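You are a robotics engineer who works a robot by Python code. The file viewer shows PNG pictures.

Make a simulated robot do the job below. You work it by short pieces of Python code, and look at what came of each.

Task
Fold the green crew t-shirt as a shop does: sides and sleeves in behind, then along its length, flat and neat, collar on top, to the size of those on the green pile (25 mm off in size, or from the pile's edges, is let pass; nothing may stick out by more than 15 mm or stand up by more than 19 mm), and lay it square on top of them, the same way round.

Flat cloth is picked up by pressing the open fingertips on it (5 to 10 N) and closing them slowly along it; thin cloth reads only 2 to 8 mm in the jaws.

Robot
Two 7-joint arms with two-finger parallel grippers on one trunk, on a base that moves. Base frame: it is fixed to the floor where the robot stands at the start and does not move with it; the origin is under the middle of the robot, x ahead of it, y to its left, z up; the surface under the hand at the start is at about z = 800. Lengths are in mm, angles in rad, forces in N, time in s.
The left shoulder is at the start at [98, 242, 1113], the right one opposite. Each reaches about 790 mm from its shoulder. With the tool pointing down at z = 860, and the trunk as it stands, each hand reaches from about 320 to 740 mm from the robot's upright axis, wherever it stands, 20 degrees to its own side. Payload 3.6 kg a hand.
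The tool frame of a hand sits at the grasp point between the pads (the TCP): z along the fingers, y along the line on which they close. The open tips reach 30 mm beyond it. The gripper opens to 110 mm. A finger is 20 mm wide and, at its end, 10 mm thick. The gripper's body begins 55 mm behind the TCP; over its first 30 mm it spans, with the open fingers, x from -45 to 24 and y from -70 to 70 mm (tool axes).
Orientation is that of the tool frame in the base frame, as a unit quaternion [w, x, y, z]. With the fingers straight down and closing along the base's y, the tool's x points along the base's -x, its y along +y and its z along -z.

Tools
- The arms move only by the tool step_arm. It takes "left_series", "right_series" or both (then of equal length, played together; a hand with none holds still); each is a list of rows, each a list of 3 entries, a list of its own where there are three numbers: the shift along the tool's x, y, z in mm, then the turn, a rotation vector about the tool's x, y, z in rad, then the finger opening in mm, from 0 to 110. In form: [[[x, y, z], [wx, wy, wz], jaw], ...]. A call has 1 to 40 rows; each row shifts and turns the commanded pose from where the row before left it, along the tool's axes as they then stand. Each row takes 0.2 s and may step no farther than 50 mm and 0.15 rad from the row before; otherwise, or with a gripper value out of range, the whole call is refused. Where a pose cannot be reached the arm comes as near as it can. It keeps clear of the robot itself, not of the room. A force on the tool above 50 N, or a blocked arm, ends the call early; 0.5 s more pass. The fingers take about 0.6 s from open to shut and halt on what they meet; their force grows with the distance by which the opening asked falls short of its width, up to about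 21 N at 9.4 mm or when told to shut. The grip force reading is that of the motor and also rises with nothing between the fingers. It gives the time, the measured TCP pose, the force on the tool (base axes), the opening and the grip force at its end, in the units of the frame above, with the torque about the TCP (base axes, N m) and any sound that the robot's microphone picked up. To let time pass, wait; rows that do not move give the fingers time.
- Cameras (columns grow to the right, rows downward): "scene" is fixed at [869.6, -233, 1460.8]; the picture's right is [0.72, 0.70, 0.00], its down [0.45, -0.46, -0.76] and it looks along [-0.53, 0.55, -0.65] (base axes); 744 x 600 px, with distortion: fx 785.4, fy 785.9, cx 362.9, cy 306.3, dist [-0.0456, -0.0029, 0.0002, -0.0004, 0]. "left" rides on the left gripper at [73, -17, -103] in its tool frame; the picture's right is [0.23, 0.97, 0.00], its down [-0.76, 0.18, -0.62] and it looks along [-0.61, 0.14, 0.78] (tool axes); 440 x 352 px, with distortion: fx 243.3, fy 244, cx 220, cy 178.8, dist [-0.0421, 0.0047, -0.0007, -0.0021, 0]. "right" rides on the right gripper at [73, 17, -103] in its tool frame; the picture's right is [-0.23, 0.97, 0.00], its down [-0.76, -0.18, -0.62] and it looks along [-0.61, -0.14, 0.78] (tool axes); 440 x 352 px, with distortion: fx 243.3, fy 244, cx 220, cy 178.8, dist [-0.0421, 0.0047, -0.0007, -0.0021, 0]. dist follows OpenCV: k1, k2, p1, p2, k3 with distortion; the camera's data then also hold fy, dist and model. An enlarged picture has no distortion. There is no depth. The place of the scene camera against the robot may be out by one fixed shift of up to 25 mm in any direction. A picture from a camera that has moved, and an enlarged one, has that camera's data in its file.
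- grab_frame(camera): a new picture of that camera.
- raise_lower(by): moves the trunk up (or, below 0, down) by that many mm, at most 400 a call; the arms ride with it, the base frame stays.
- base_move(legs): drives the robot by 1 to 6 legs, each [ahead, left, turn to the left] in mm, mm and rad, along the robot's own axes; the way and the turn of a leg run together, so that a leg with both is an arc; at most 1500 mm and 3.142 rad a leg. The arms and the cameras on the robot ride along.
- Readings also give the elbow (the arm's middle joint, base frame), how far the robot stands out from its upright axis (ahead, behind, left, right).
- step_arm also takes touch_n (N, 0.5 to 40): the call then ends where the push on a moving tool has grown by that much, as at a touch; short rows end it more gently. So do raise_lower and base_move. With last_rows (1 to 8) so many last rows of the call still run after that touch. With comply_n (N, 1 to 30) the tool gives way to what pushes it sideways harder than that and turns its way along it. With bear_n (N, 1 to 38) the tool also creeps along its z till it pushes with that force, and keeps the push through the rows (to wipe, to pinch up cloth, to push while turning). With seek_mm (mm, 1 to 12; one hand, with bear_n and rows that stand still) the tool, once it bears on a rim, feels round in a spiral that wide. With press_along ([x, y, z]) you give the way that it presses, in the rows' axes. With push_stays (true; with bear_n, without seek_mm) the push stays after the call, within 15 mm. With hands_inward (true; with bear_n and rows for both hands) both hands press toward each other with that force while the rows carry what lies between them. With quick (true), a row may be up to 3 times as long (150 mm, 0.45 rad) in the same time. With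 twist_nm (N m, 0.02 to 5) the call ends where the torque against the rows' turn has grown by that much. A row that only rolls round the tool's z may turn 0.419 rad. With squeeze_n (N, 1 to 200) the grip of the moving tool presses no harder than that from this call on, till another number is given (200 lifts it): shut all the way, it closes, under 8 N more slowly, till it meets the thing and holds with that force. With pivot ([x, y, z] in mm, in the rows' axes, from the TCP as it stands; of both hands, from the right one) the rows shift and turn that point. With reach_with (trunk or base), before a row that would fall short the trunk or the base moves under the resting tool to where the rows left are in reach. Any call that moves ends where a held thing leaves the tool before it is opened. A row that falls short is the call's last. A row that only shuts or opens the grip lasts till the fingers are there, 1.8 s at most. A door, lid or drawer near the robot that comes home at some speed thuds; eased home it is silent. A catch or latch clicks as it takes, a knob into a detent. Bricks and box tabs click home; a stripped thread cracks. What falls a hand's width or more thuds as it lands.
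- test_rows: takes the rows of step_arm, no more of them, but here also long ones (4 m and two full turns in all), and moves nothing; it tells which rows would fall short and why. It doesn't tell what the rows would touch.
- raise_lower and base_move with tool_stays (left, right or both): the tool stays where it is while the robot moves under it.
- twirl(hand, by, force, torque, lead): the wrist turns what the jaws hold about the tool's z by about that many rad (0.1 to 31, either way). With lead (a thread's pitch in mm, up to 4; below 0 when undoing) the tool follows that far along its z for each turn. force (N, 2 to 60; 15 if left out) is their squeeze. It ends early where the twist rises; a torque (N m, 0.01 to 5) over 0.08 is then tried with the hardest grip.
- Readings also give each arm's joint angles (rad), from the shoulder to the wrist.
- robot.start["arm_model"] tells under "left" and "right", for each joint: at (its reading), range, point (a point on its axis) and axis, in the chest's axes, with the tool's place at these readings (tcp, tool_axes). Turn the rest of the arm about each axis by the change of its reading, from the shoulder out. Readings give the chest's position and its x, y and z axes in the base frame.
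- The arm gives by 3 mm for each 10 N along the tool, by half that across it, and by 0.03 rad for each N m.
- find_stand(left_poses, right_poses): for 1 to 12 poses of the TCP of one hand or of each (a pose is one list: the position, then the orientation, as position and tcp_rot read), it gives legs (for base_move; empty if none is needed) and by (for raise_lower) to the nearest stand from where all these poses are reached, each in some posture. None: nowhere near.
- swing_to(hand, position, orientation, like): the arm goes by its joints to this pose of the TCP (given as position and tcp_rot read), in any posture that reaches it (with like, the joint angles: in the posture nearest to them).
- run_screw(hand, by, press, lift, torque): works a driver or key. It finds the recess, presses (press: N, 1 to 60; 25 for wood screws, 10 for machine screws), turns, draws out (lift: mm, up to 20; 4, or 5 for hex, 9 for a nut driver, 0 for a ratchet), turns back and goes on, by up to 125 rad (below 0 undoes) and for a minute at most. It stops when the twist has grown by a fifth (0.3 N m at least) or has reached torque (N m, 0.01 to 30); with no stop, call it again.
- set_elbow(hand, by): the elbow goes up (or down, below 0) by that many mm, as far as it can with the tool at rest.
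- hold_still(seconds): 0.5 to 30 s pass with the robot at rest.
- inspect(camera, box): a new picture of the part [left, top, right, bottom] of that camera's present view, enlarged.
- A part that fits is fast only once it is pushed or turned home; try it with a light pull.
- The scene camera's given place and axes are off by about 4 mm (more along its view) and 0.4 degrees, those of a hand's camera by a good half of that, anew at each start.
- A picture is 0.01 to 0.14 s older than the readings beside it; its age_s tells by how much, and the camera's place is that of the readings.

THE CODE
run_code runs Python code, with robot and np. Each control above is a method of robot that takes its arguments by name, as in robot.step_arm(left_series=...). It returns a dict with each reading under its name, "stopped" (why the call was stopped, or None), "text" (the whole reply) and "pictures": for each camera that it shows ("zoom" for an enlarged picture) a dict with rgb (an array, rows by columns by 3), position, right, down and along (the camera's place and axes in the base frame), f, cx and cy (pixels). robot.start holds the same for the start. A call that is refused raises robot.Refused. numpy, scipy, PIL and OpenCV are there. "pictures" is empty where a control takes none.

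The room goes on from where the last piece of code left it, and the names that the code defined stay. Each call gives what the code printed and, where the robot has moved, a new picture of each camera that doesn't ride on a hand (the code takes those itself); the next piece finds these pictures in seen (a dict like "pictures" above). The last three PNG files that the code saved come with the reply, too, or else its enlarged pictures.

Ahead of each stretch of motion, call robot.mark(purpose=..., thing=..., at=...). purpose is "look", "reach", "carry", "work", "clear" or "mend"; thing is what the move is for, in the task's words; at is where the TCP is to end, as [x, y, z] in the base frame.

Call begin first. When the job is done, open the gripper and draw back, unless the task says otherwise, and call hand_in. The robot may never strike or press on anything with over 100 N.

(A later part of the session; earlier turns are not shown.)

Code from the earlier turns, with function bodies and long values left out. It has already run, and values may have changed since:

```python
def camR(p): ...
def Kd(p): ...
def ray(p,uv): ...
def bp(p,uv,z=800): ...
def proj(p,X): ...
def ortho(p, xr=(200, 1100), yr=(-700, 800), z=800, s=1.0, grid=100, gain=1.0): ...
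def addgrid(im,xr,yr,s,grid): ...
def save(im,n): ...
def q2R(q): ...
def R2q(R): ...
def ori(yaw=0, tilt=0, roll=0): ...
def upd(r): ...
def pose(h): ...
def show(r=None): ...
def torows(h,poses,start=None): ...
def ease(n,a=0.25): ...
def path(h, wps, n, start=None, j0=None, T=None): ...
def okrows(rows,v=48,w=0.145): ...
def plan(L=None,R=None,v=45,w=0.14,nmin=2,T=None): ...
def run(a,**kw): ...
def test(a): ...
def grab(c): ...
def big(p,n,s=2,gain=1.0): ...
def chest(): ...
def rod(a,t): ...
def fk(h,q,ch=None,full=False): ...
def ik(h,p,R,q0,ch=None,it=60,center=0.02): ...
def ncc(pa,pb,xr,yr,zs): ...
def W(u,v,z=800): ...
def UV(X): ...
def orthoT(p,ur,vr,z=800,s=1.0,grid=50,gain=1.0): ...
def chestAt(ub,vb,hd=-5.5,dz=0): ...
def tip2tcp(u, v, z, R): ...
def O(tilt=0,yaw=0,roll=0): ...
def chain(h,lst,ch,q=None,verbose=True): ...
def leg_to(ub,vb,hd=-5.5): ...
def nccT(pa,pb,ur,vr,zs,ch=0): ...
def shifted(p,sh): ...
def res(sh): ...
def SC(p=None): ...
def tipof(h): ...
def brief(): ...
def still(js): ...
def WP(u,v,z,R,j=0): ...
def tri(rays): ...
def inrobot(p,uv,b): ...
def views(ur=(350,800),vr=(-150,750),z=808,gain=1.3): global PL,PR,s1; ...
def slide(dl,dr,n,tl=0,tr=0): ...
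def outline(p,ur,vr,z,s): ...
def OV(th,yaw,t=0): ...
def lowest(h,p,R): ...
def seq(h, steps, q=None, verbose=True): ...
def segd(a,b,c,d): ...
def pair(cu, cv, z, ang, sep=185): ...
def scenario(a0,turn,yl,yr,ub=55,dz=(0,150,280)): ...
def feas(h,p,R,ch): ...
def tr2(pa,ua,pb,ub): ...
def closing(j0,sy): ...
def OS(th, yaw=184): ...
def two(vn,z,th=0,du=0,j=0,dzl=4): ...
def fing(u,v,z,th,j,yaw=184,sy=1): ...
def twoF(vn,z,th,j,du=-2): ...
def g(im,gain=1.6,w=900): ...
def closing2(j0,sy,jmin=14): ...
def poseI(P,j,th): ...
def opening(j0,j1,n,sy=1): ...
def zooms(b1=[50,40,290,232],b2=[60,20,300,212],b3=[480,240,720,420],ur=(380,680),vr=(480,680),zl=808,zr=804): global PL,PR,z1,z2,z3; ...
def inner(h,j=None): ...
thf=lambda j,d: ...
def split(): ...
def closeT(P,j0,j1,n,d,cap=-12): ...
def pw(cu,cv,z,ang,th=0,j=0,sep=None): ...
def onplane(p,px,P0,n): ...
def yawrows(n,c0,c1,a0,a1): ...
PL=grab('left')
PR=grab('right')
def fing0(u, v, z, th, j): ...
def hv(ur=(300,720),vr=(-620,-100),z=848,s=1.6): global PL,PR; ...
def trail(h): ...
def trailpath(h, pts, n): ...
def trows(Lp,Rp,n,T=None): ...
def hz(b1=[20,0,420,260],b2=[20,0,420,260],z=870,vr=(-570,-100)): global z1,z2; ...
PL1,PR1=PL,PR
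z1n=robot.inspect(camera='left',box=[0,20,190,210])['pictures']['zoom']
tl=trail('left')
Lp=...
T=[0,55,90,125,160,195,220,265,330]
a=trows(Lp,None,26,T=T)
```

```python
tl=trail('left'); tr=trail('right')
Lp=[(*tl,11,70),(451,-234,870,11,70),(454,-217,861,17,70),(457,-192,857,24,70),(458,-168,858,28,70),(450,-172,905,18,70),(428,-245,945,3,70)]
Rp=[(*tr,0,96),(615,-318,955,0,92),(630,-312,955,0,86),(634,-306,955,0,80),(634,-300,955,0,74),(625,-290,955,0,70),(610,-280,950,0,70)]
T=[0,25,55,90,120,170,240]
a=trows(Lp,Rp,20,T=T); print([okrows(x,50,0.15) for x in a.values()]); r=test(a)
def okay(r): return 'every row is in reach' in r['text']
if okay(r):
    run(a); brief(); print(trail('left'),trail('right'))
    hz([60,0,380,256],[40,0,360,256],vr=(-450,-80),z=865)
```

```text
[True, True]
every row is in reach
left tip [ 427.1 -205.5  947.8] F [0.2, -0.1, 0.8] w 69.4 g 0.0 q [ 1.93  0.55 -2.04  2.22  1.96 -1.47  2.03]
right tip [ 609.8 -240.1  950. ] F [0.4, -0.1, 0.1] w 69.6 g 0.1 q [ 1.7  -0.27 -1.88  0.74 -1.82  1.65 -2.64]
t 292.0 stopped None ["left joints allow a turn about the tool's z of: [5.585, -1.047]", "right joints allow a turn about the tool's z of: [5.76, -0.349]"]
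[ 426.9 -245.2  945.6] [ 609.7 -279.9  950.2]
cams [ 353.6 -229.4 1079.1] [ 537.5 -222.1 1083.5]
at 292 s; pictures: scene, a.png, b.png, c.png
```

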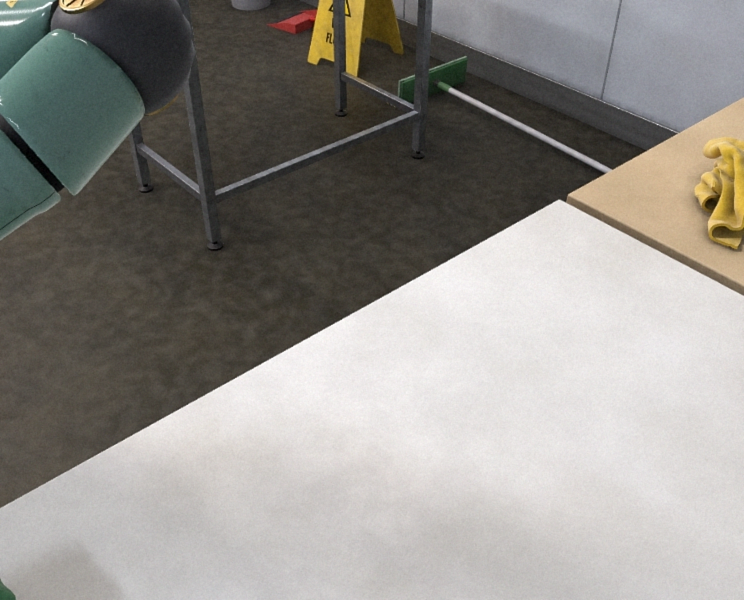

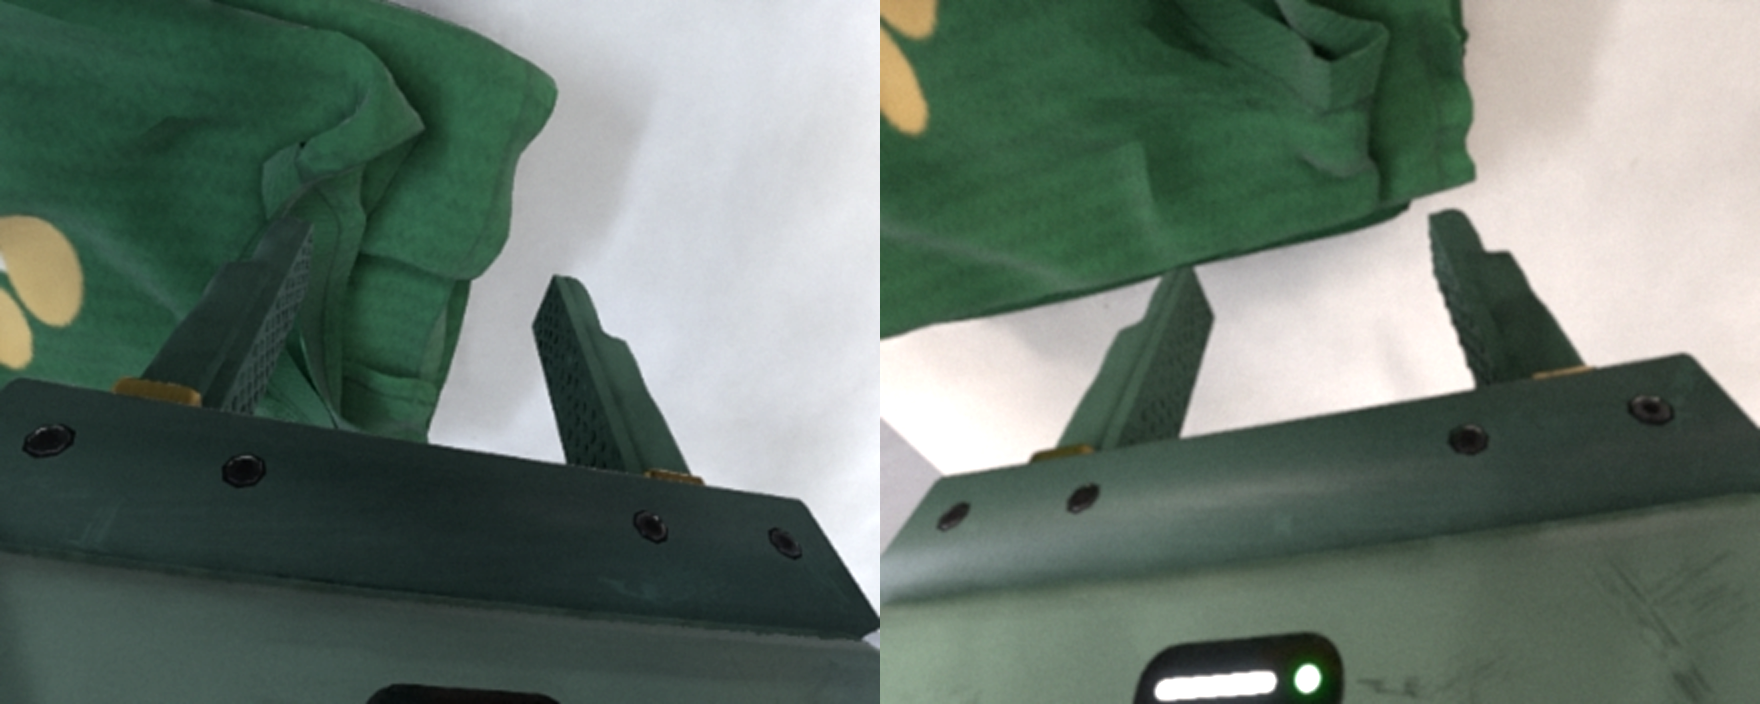

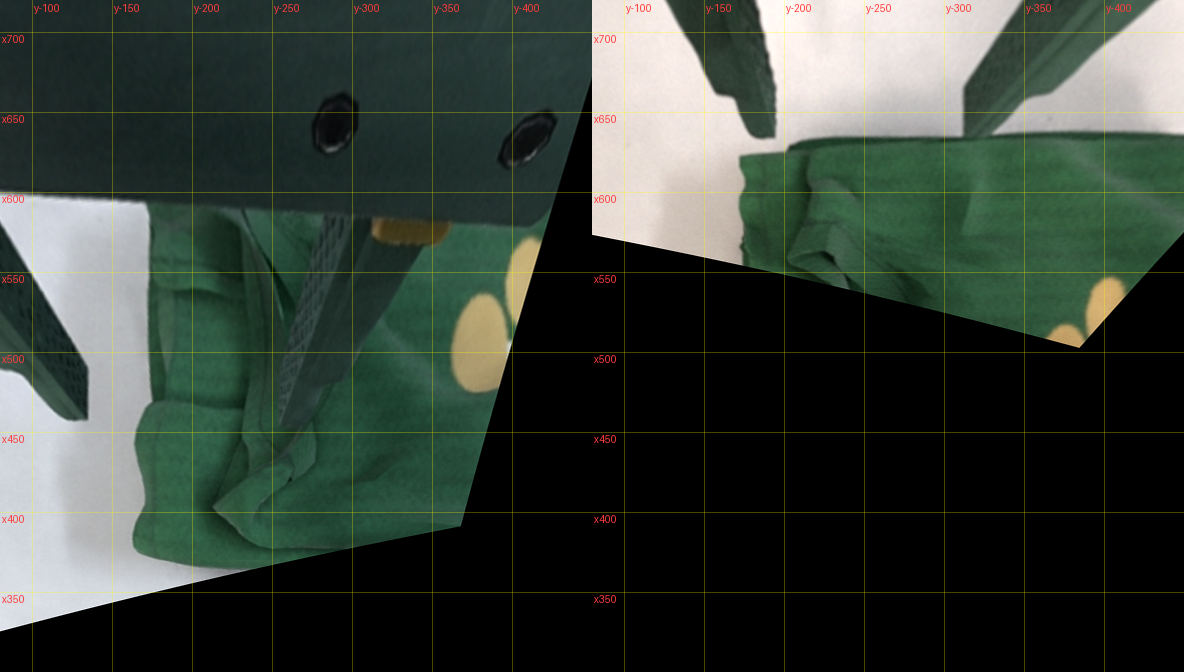

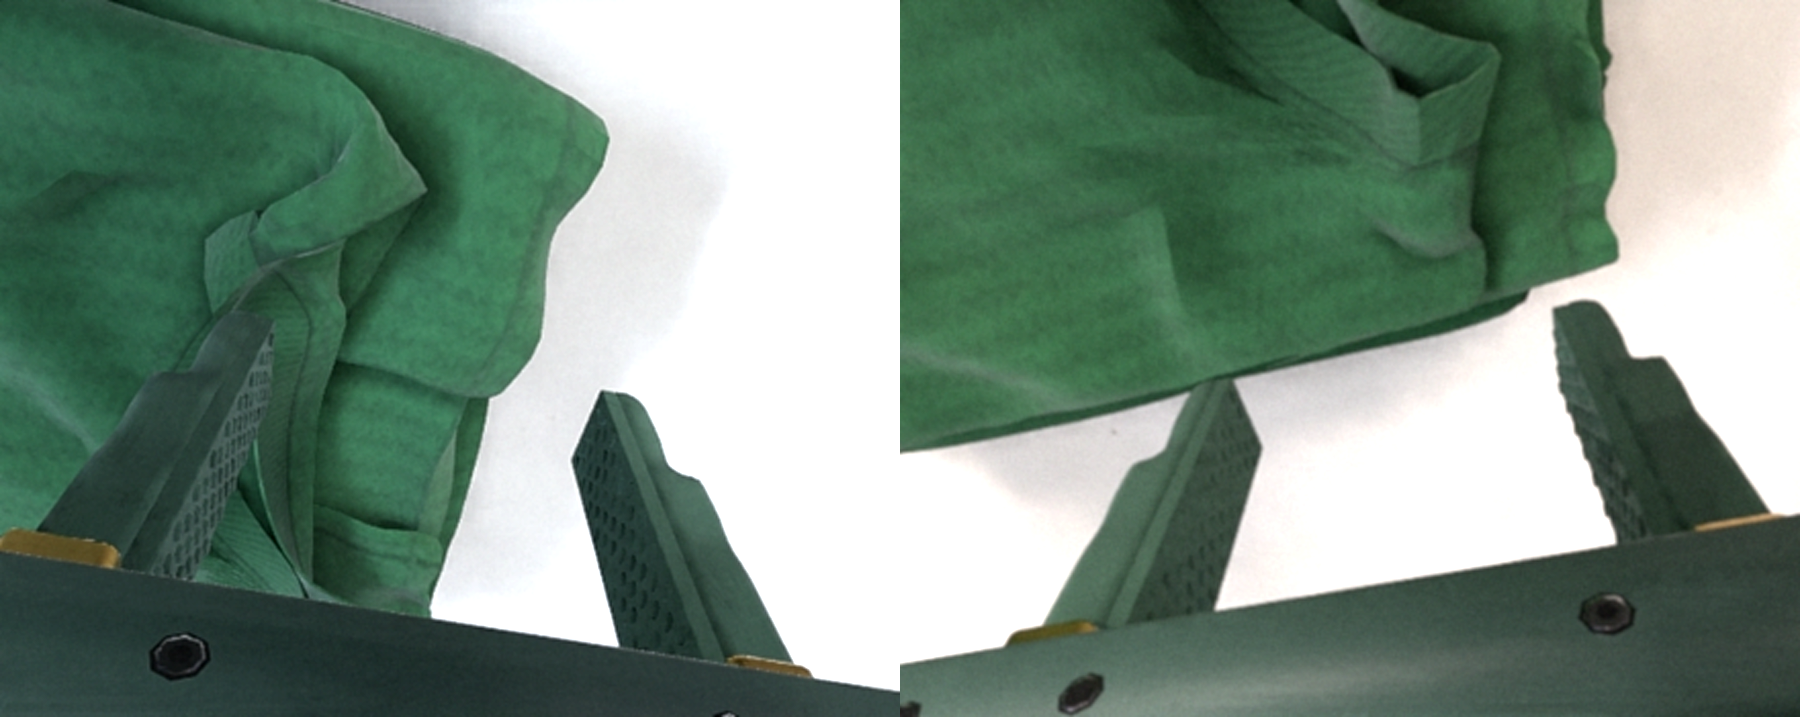

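```python
PL2,PR2=PL,PR
tl=trail('left'); tr=trail('right')
Lp=[(*tl,3,70),(418,-380,975,0,56),(414,-520,965,0,46)]
Rp=[(*tr,0,70),(600,-390,970,0,56),(596,-520,960,0,46)]
a=trows(Lp,Rp,12); print([okrows(x,50,0.15) for x in a.values()]); r=test(a)
if okay(r):
    robot.mark(purpose='mend',thing='fold edge of the green t-shirt: draw the packet back square with the pile',at=[float(x) for x in W(414,-505,887)])
    run(a); brief(); print(trail('left'),trail('right'))
    hz([20,0,420,260],[20,0,420,260],vr=(-600,-120),z=865)
```

```text
[True, True]
every row is in reach
left tip [ 413.9 -491.5  965.2] F [0.2, -0.2, 0.6] w 46.3 g 0.0 q [ 1.86 -0.31 -1.85  1.46  2.22 -1.5   2.15]
right tip [ 596.3 -493.   959.3] F [0.3, 0.8, 0.3] w 47.5 g 0.0 q [ 1.84  0.54 -1.94  1.58 -1.88  1.52 -2.57]
t 294.9 stopped None ["left joints allow a turn about the tool's z of: [5.76, -1.047]", "right joints allow a turn about the tool's z of: [6.109, -0.349]"]
[ 414.1 -519.6  965.1] [ 596.4 -521.7  959.2]
cams [ 339.9 -508.7 1097.3] [ 523.3 -475.9 1092.7]
at 295 s; pictures: scene, a.png, b.png, c.png
```

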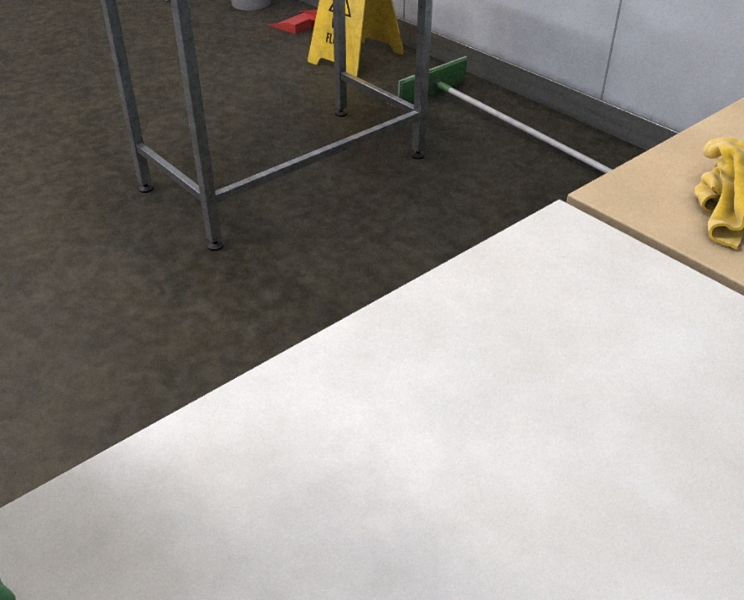

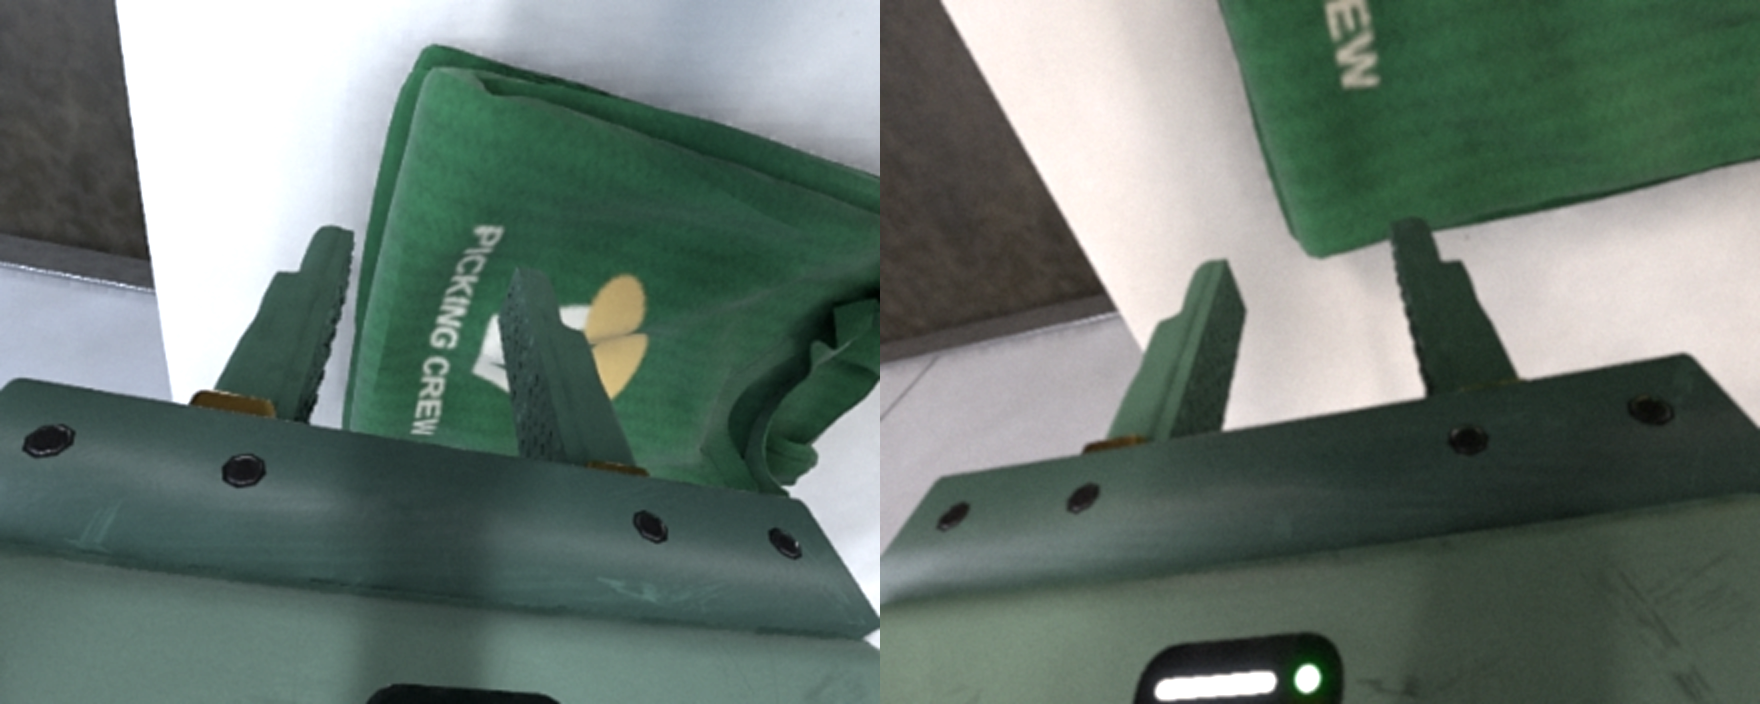

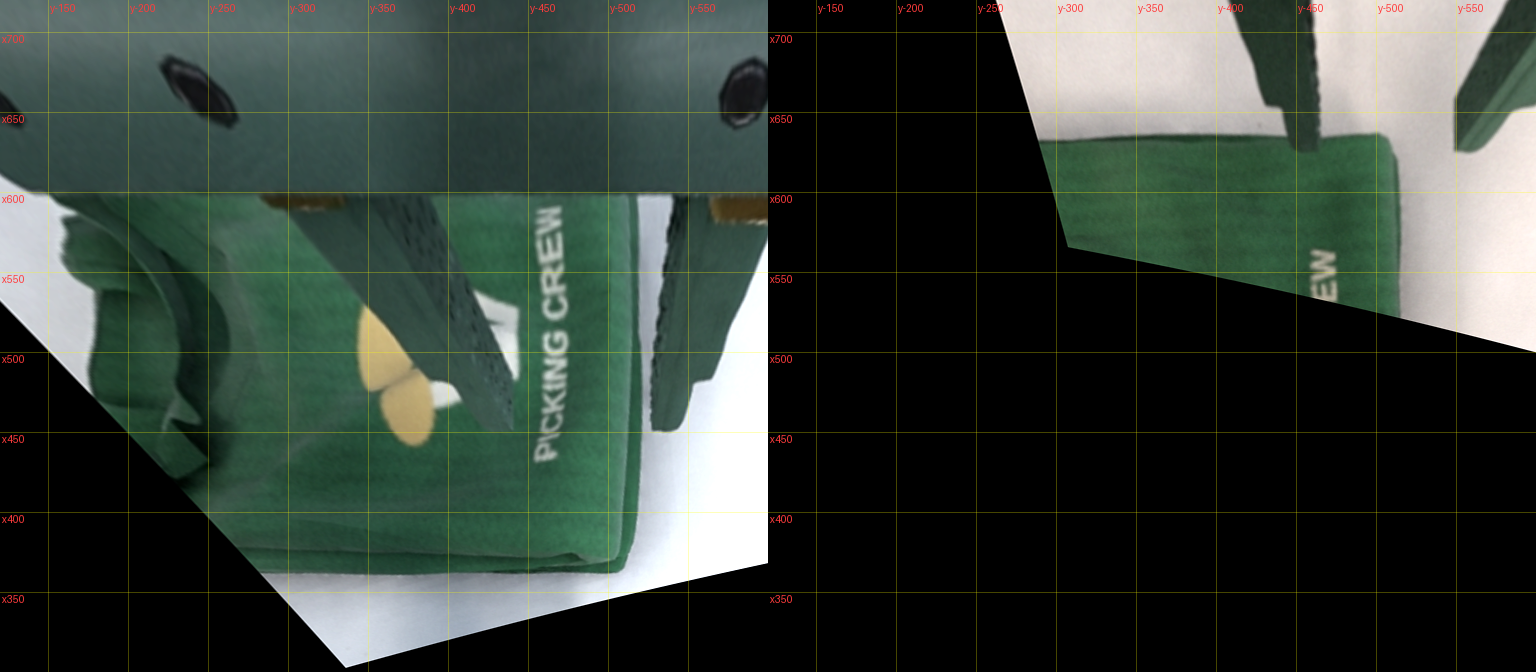

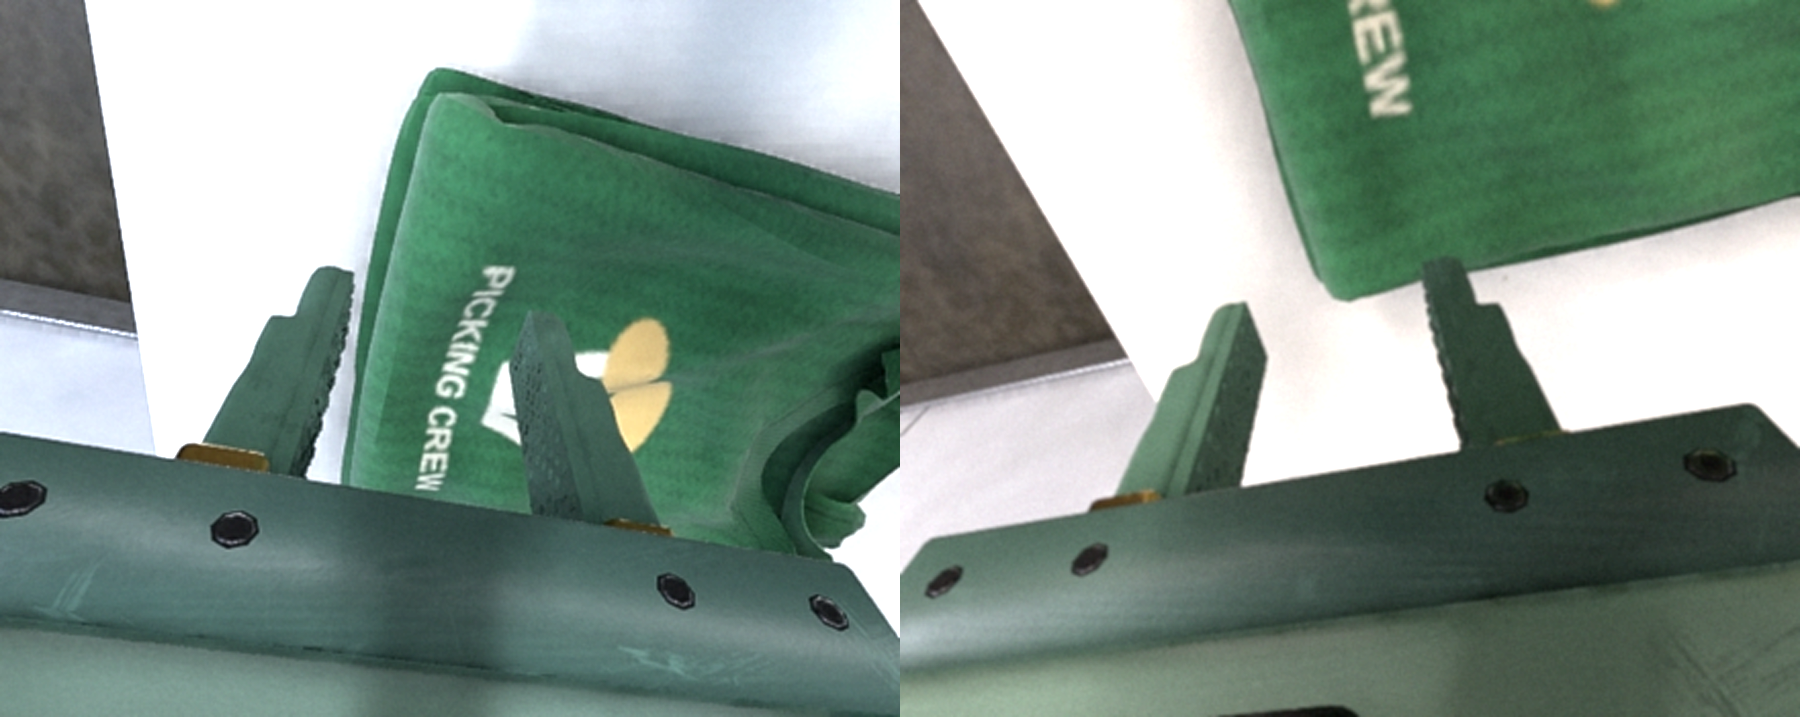

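```python
PL3,PR3=PL,PR
tl=trail('left'); tr=trail('right')
Lp=[(*tl,0,46),(414,-526,905,1,48),(414,-526,870,1,48),(414,-526,856,1,48)]
Rp=[(*tr,0,47),(596,-528,900,1,48),(596,-528,865,1,48),(596,-528,851,1,48)]
a=trows(Lp,Rp,10,T=[0,60,100,130]); r=test(a)
if okay(r):
    run(a); brief(); print(trail('left'),trail('right'))
    hz([80,20,380,260],[60,20,360,260],vr=(-600,-300),z=860)
```

```text
every row is in reach
left tip [ 414.3 -497.1  856.4] F [0.3, -0.3, 2.3] w 46.3 g 0.1 q [ 1.52 -0.35 -1.92  1.3   1.94 -1.51  2.11]
right tip [ 596.  -498.3  852.1] F [0.2, -0.1, 1.4] w 47.5 g 0.0 q [ 1.62  0.51 -1.98  1.47 -1.94  1.32 -2.53]
t 297.2 stopped None ["left joints allow a turn about the tool's z of: [5.236, -0.873]", "right joints allow a turn about the tool's z of: [5.934, -0.524]"]
[ 414.  -525.3  856.1] [ 596.1 -527.   851.6]
cams [ 340.9 -515.2  989.3] [ 523.5 -482.9  985.9]
at 298 s; pictures: scene, a.png, b.png, c.png
```

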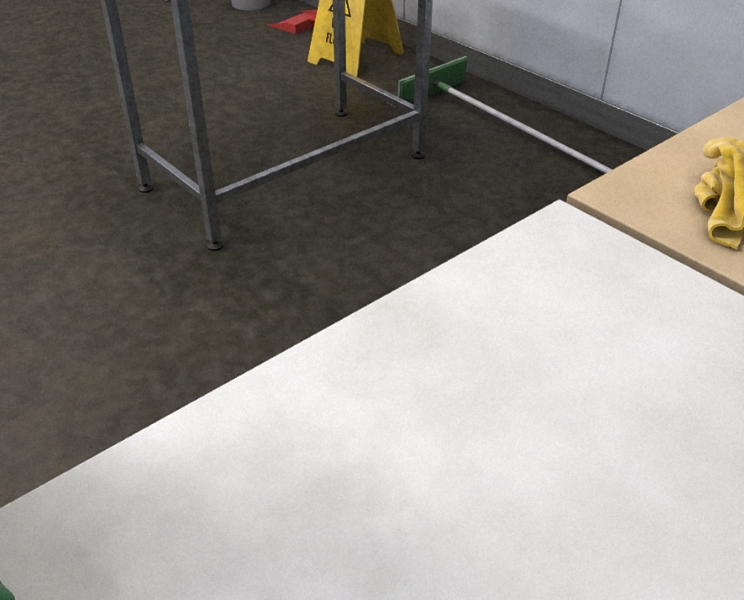

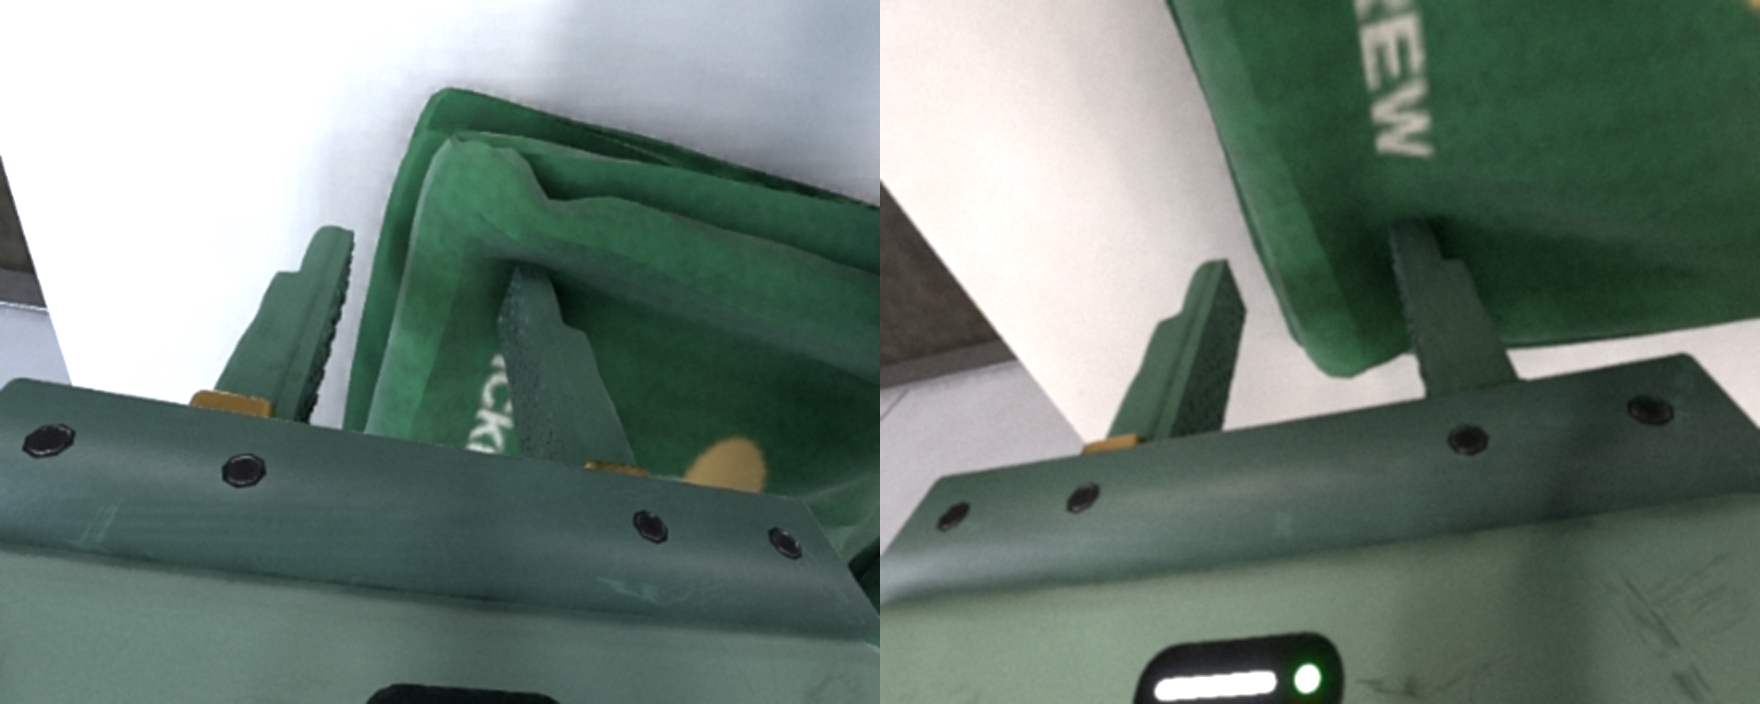

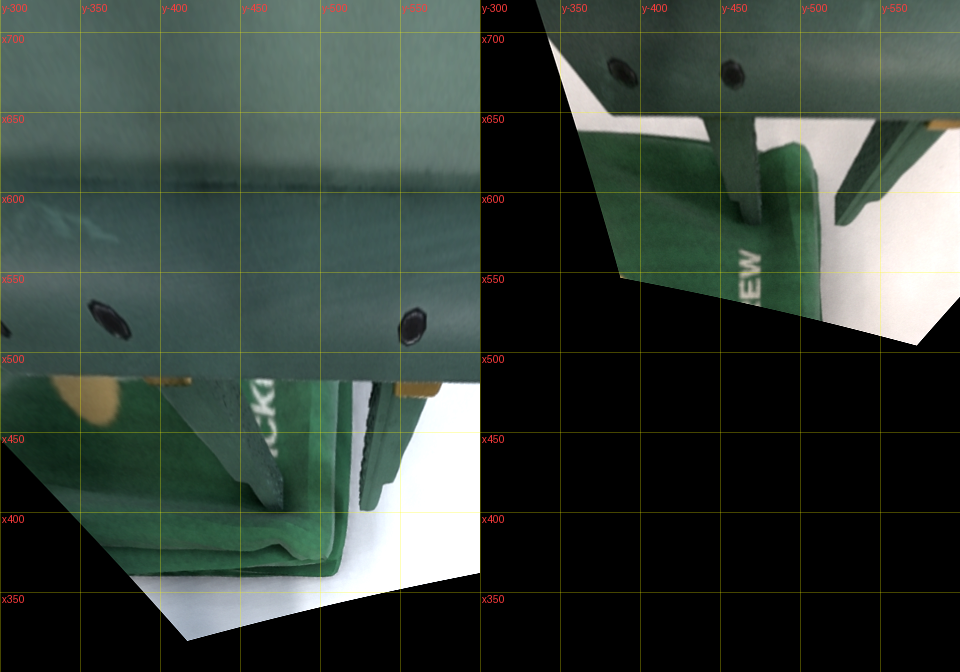

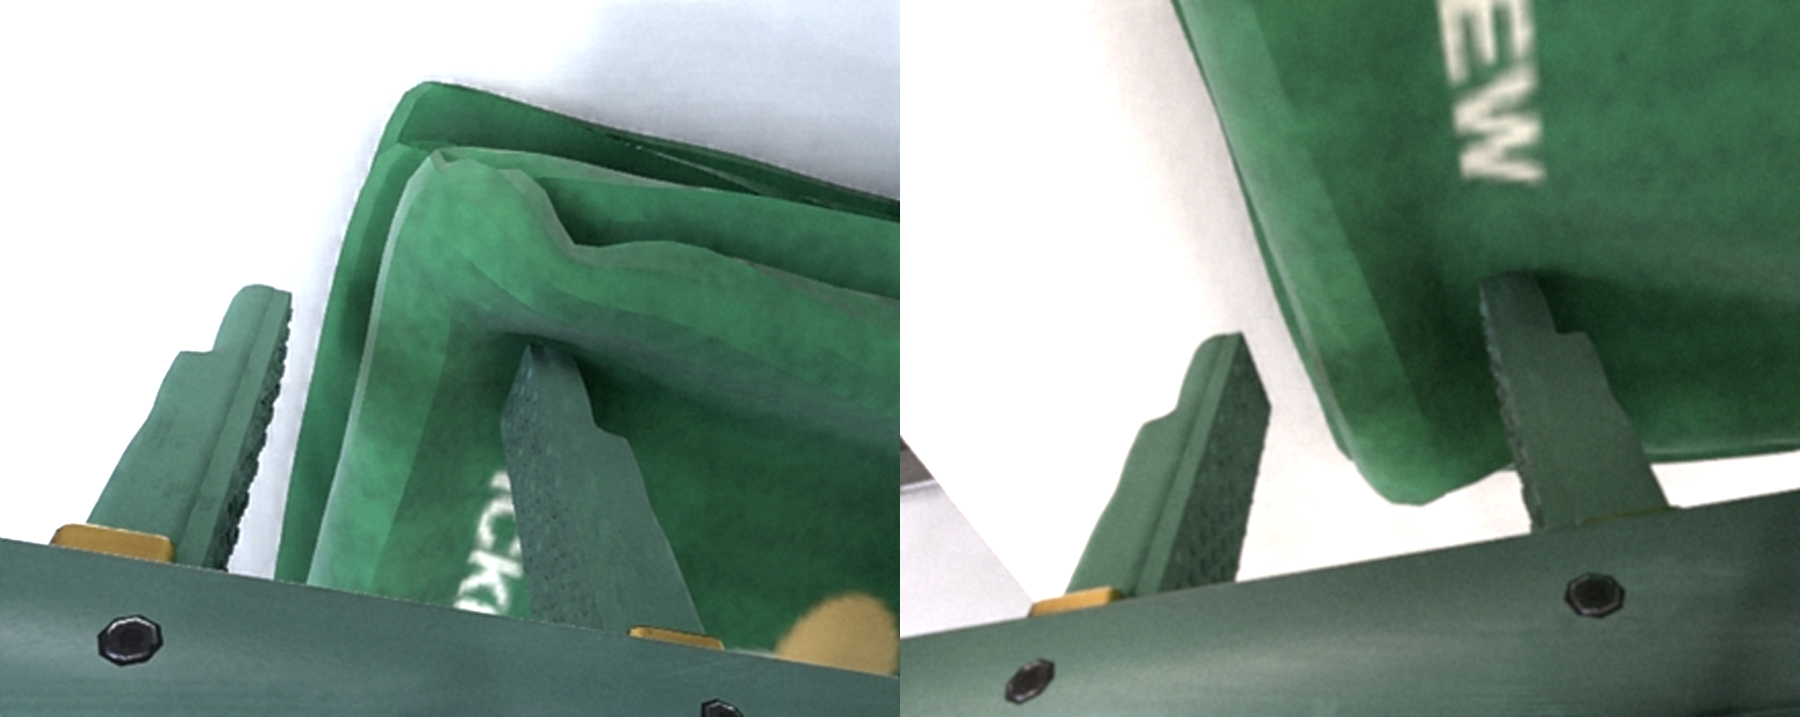

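```python
def close_lead(j0,jmin=12,step=4.2):
    js=list(np.arange(j0-step,jmin-0.1,-step))+[0,0,0]; rows=[]; prev=j0
    for j in js:
        rows.append([[0,float((max(prev,jmin)-max(j,jmin))/2),0],[0,0,0],float(j)]); prev=j
    return rows
c=close_lead(47)
run(dict(left_series=c,right_series=c)); brief(); print(trail('left'),trail('right'))
hz([80,20,380,260],[60,20,360,260],vr=(-600,-300),z=860)
```

```text
left tip [ 414.1 -480.4  856.6] F [0.7, -0.7, 1.4] w 7.7 g 8.9 q [ 1.54 -0.3  -1.92  1.39  1.92 -1.49  2.14]
right tip [ 595.5 -481.   852.6] F [-0.4, -0.2, 1.2] w 7.2 g 19.1 q [ 1.61  0.47 -1.95  1.45 -1.96  1.35 -2.51]
t 304.9 stopped None ["left joints allow a turn about the tool's z of: [5.236, -0.873]", "right joints allow a turn about the tool's z of: [5.934, -0.524]"]
[ 414.  -489.3  856.5] [ 595.4 -489.6  852.5]
cams [ 340.2 -498.1  989.1] [ 523.  -465.7  986.7]
at 305 s; pictures: scene, a.png, b.png, c.png
```

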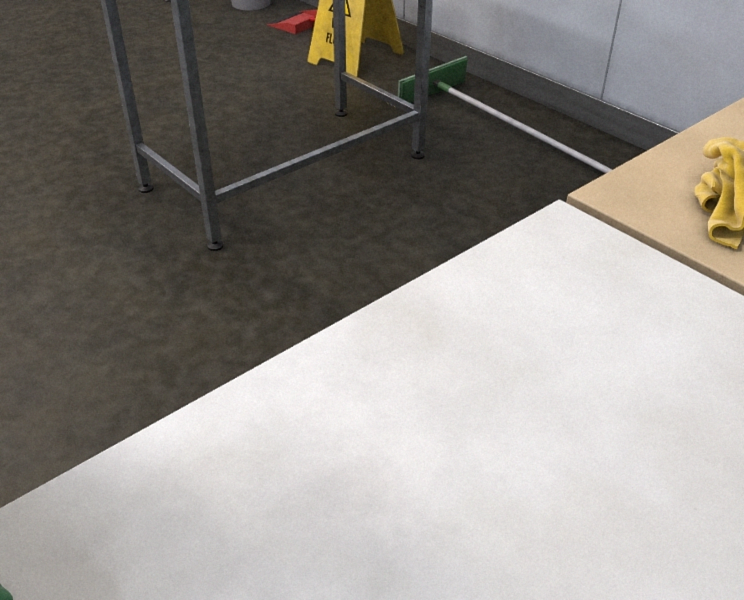

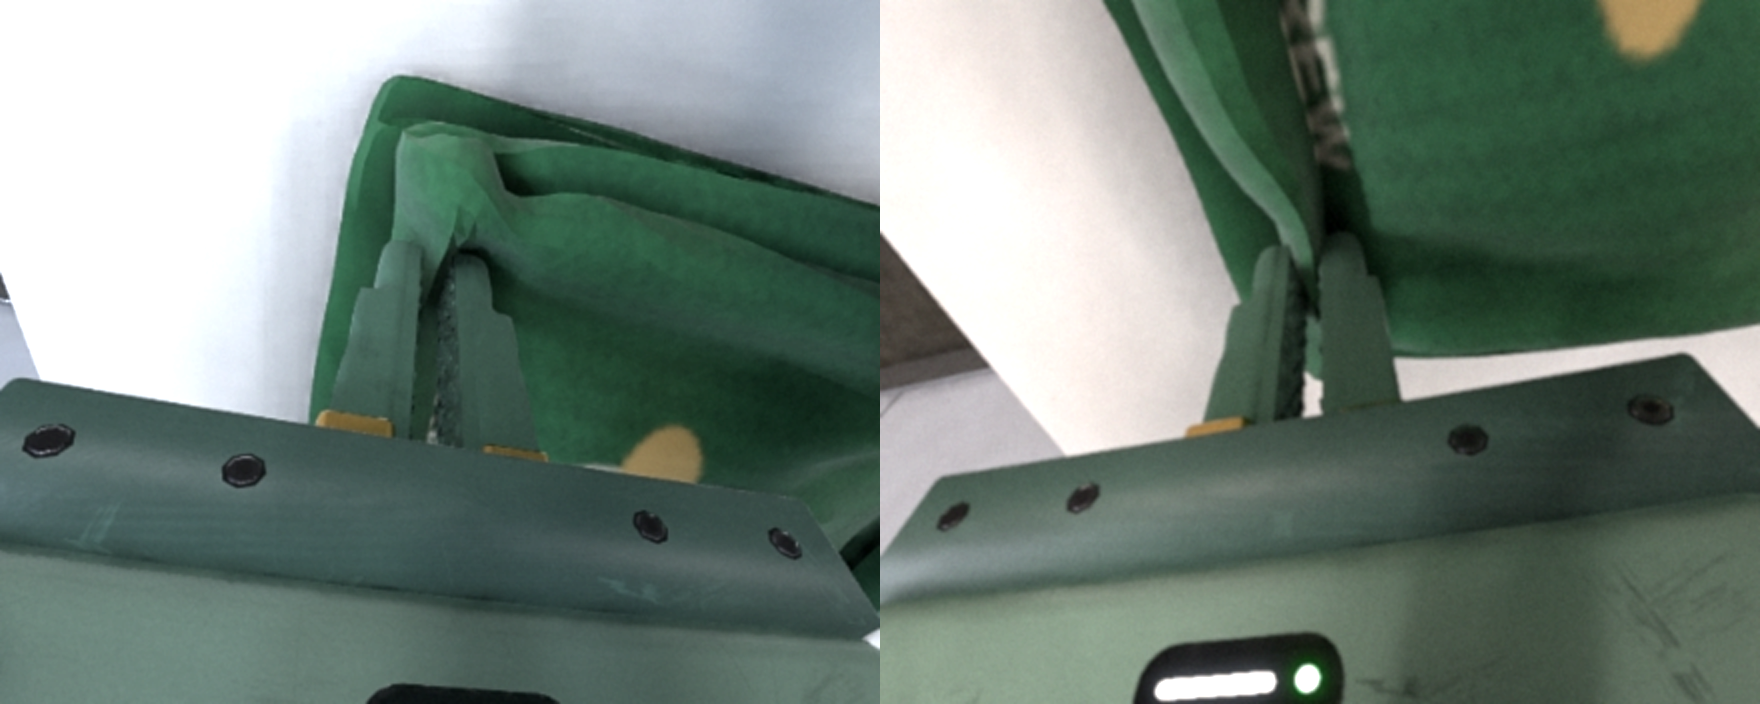

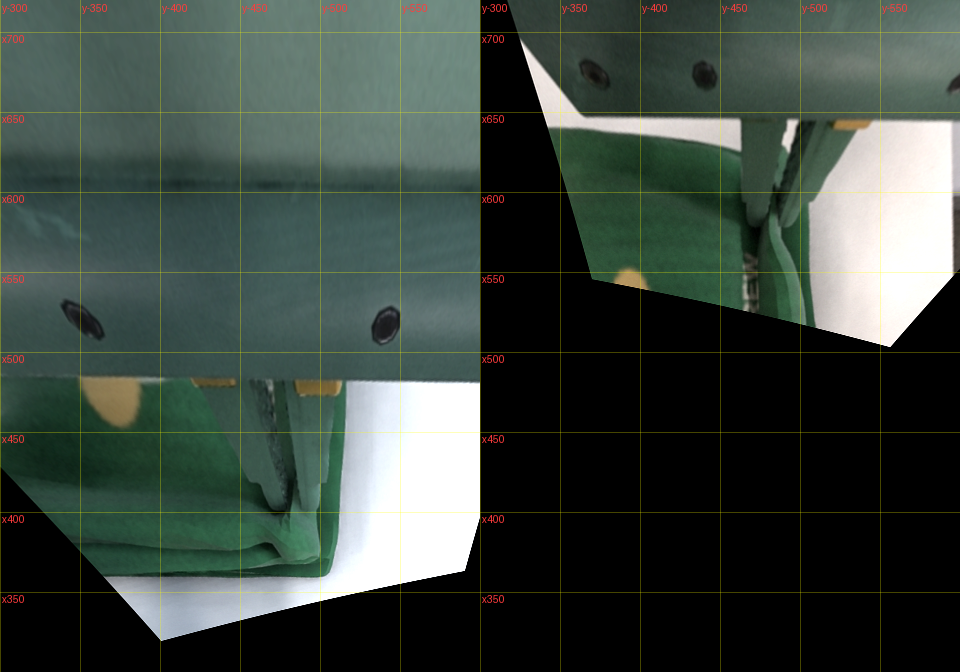

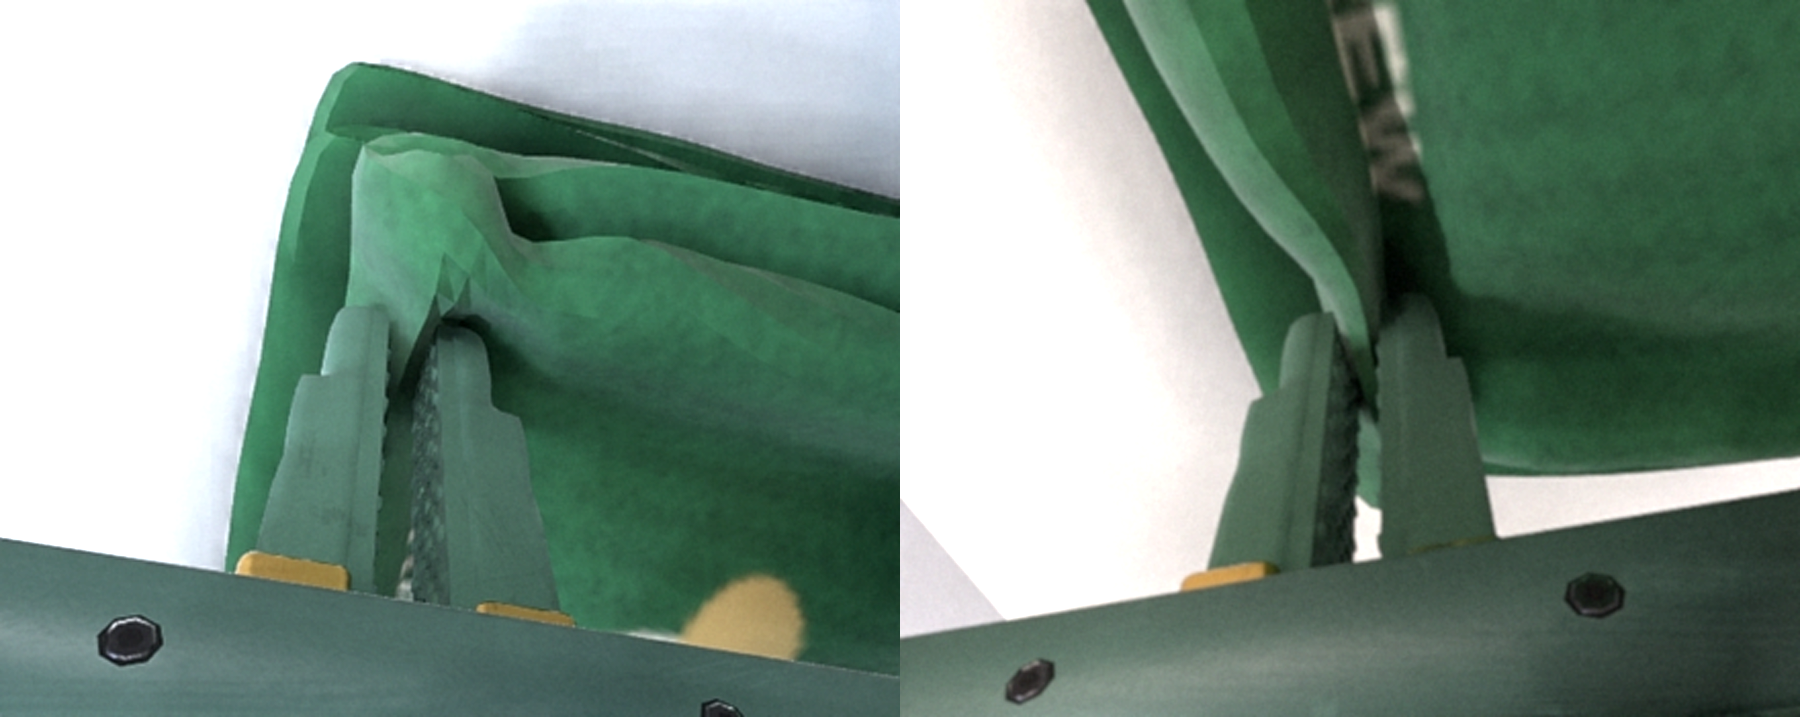

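```python
tl=tipof('left'); tr=tipof('right'); R1=pose('left')[1]; R2=pose('right')[1]
a=plan(L=[WP(tl[0],tl[1]-6,tl[2]+11,R1,0),WP(tl[0],tl[1]-29,tl[2]+10,R1,0)],R=[WP(tr[0],tr[1]-6,tr[2]+11,R2,0),WP(tr[0],tr[1]-27,tr[2]+10,R2,0)],v=7)
r=test(a)
if okay(r):
    run(a); brief()
    hz([80,20,380,260],[60,20,360,260],vr=(-600,-300),z=860)
```

```text
every row is in reach
left tip [ 413.9 -509.4  866.2] F [0.8, 0.3, 0.4] w 7.7 g 8.3 q [ 1.53 -0.39 -1.9   1.26  1.97 -1.53  2.11]
right tip [ 596.  -507.6  862.1] F [0.2, 0.5, 0.0] w 7.2 g 18.8 q [ 1.64  0.54 -1.96  1.49 -1.95  1.35 -2.56]
t 306.7 stopped None ["left joints allow a turn about the tool's z of: [5.236, -0.873]", "right joints allow a turn about the tool's z of: [5.934, -0.524]"]
cams [ 340.7 -526.9  998.9] [ 523.7 -492.2  996. ]
at 307 s; pictures: scene, a.png, b.png, c.png
```

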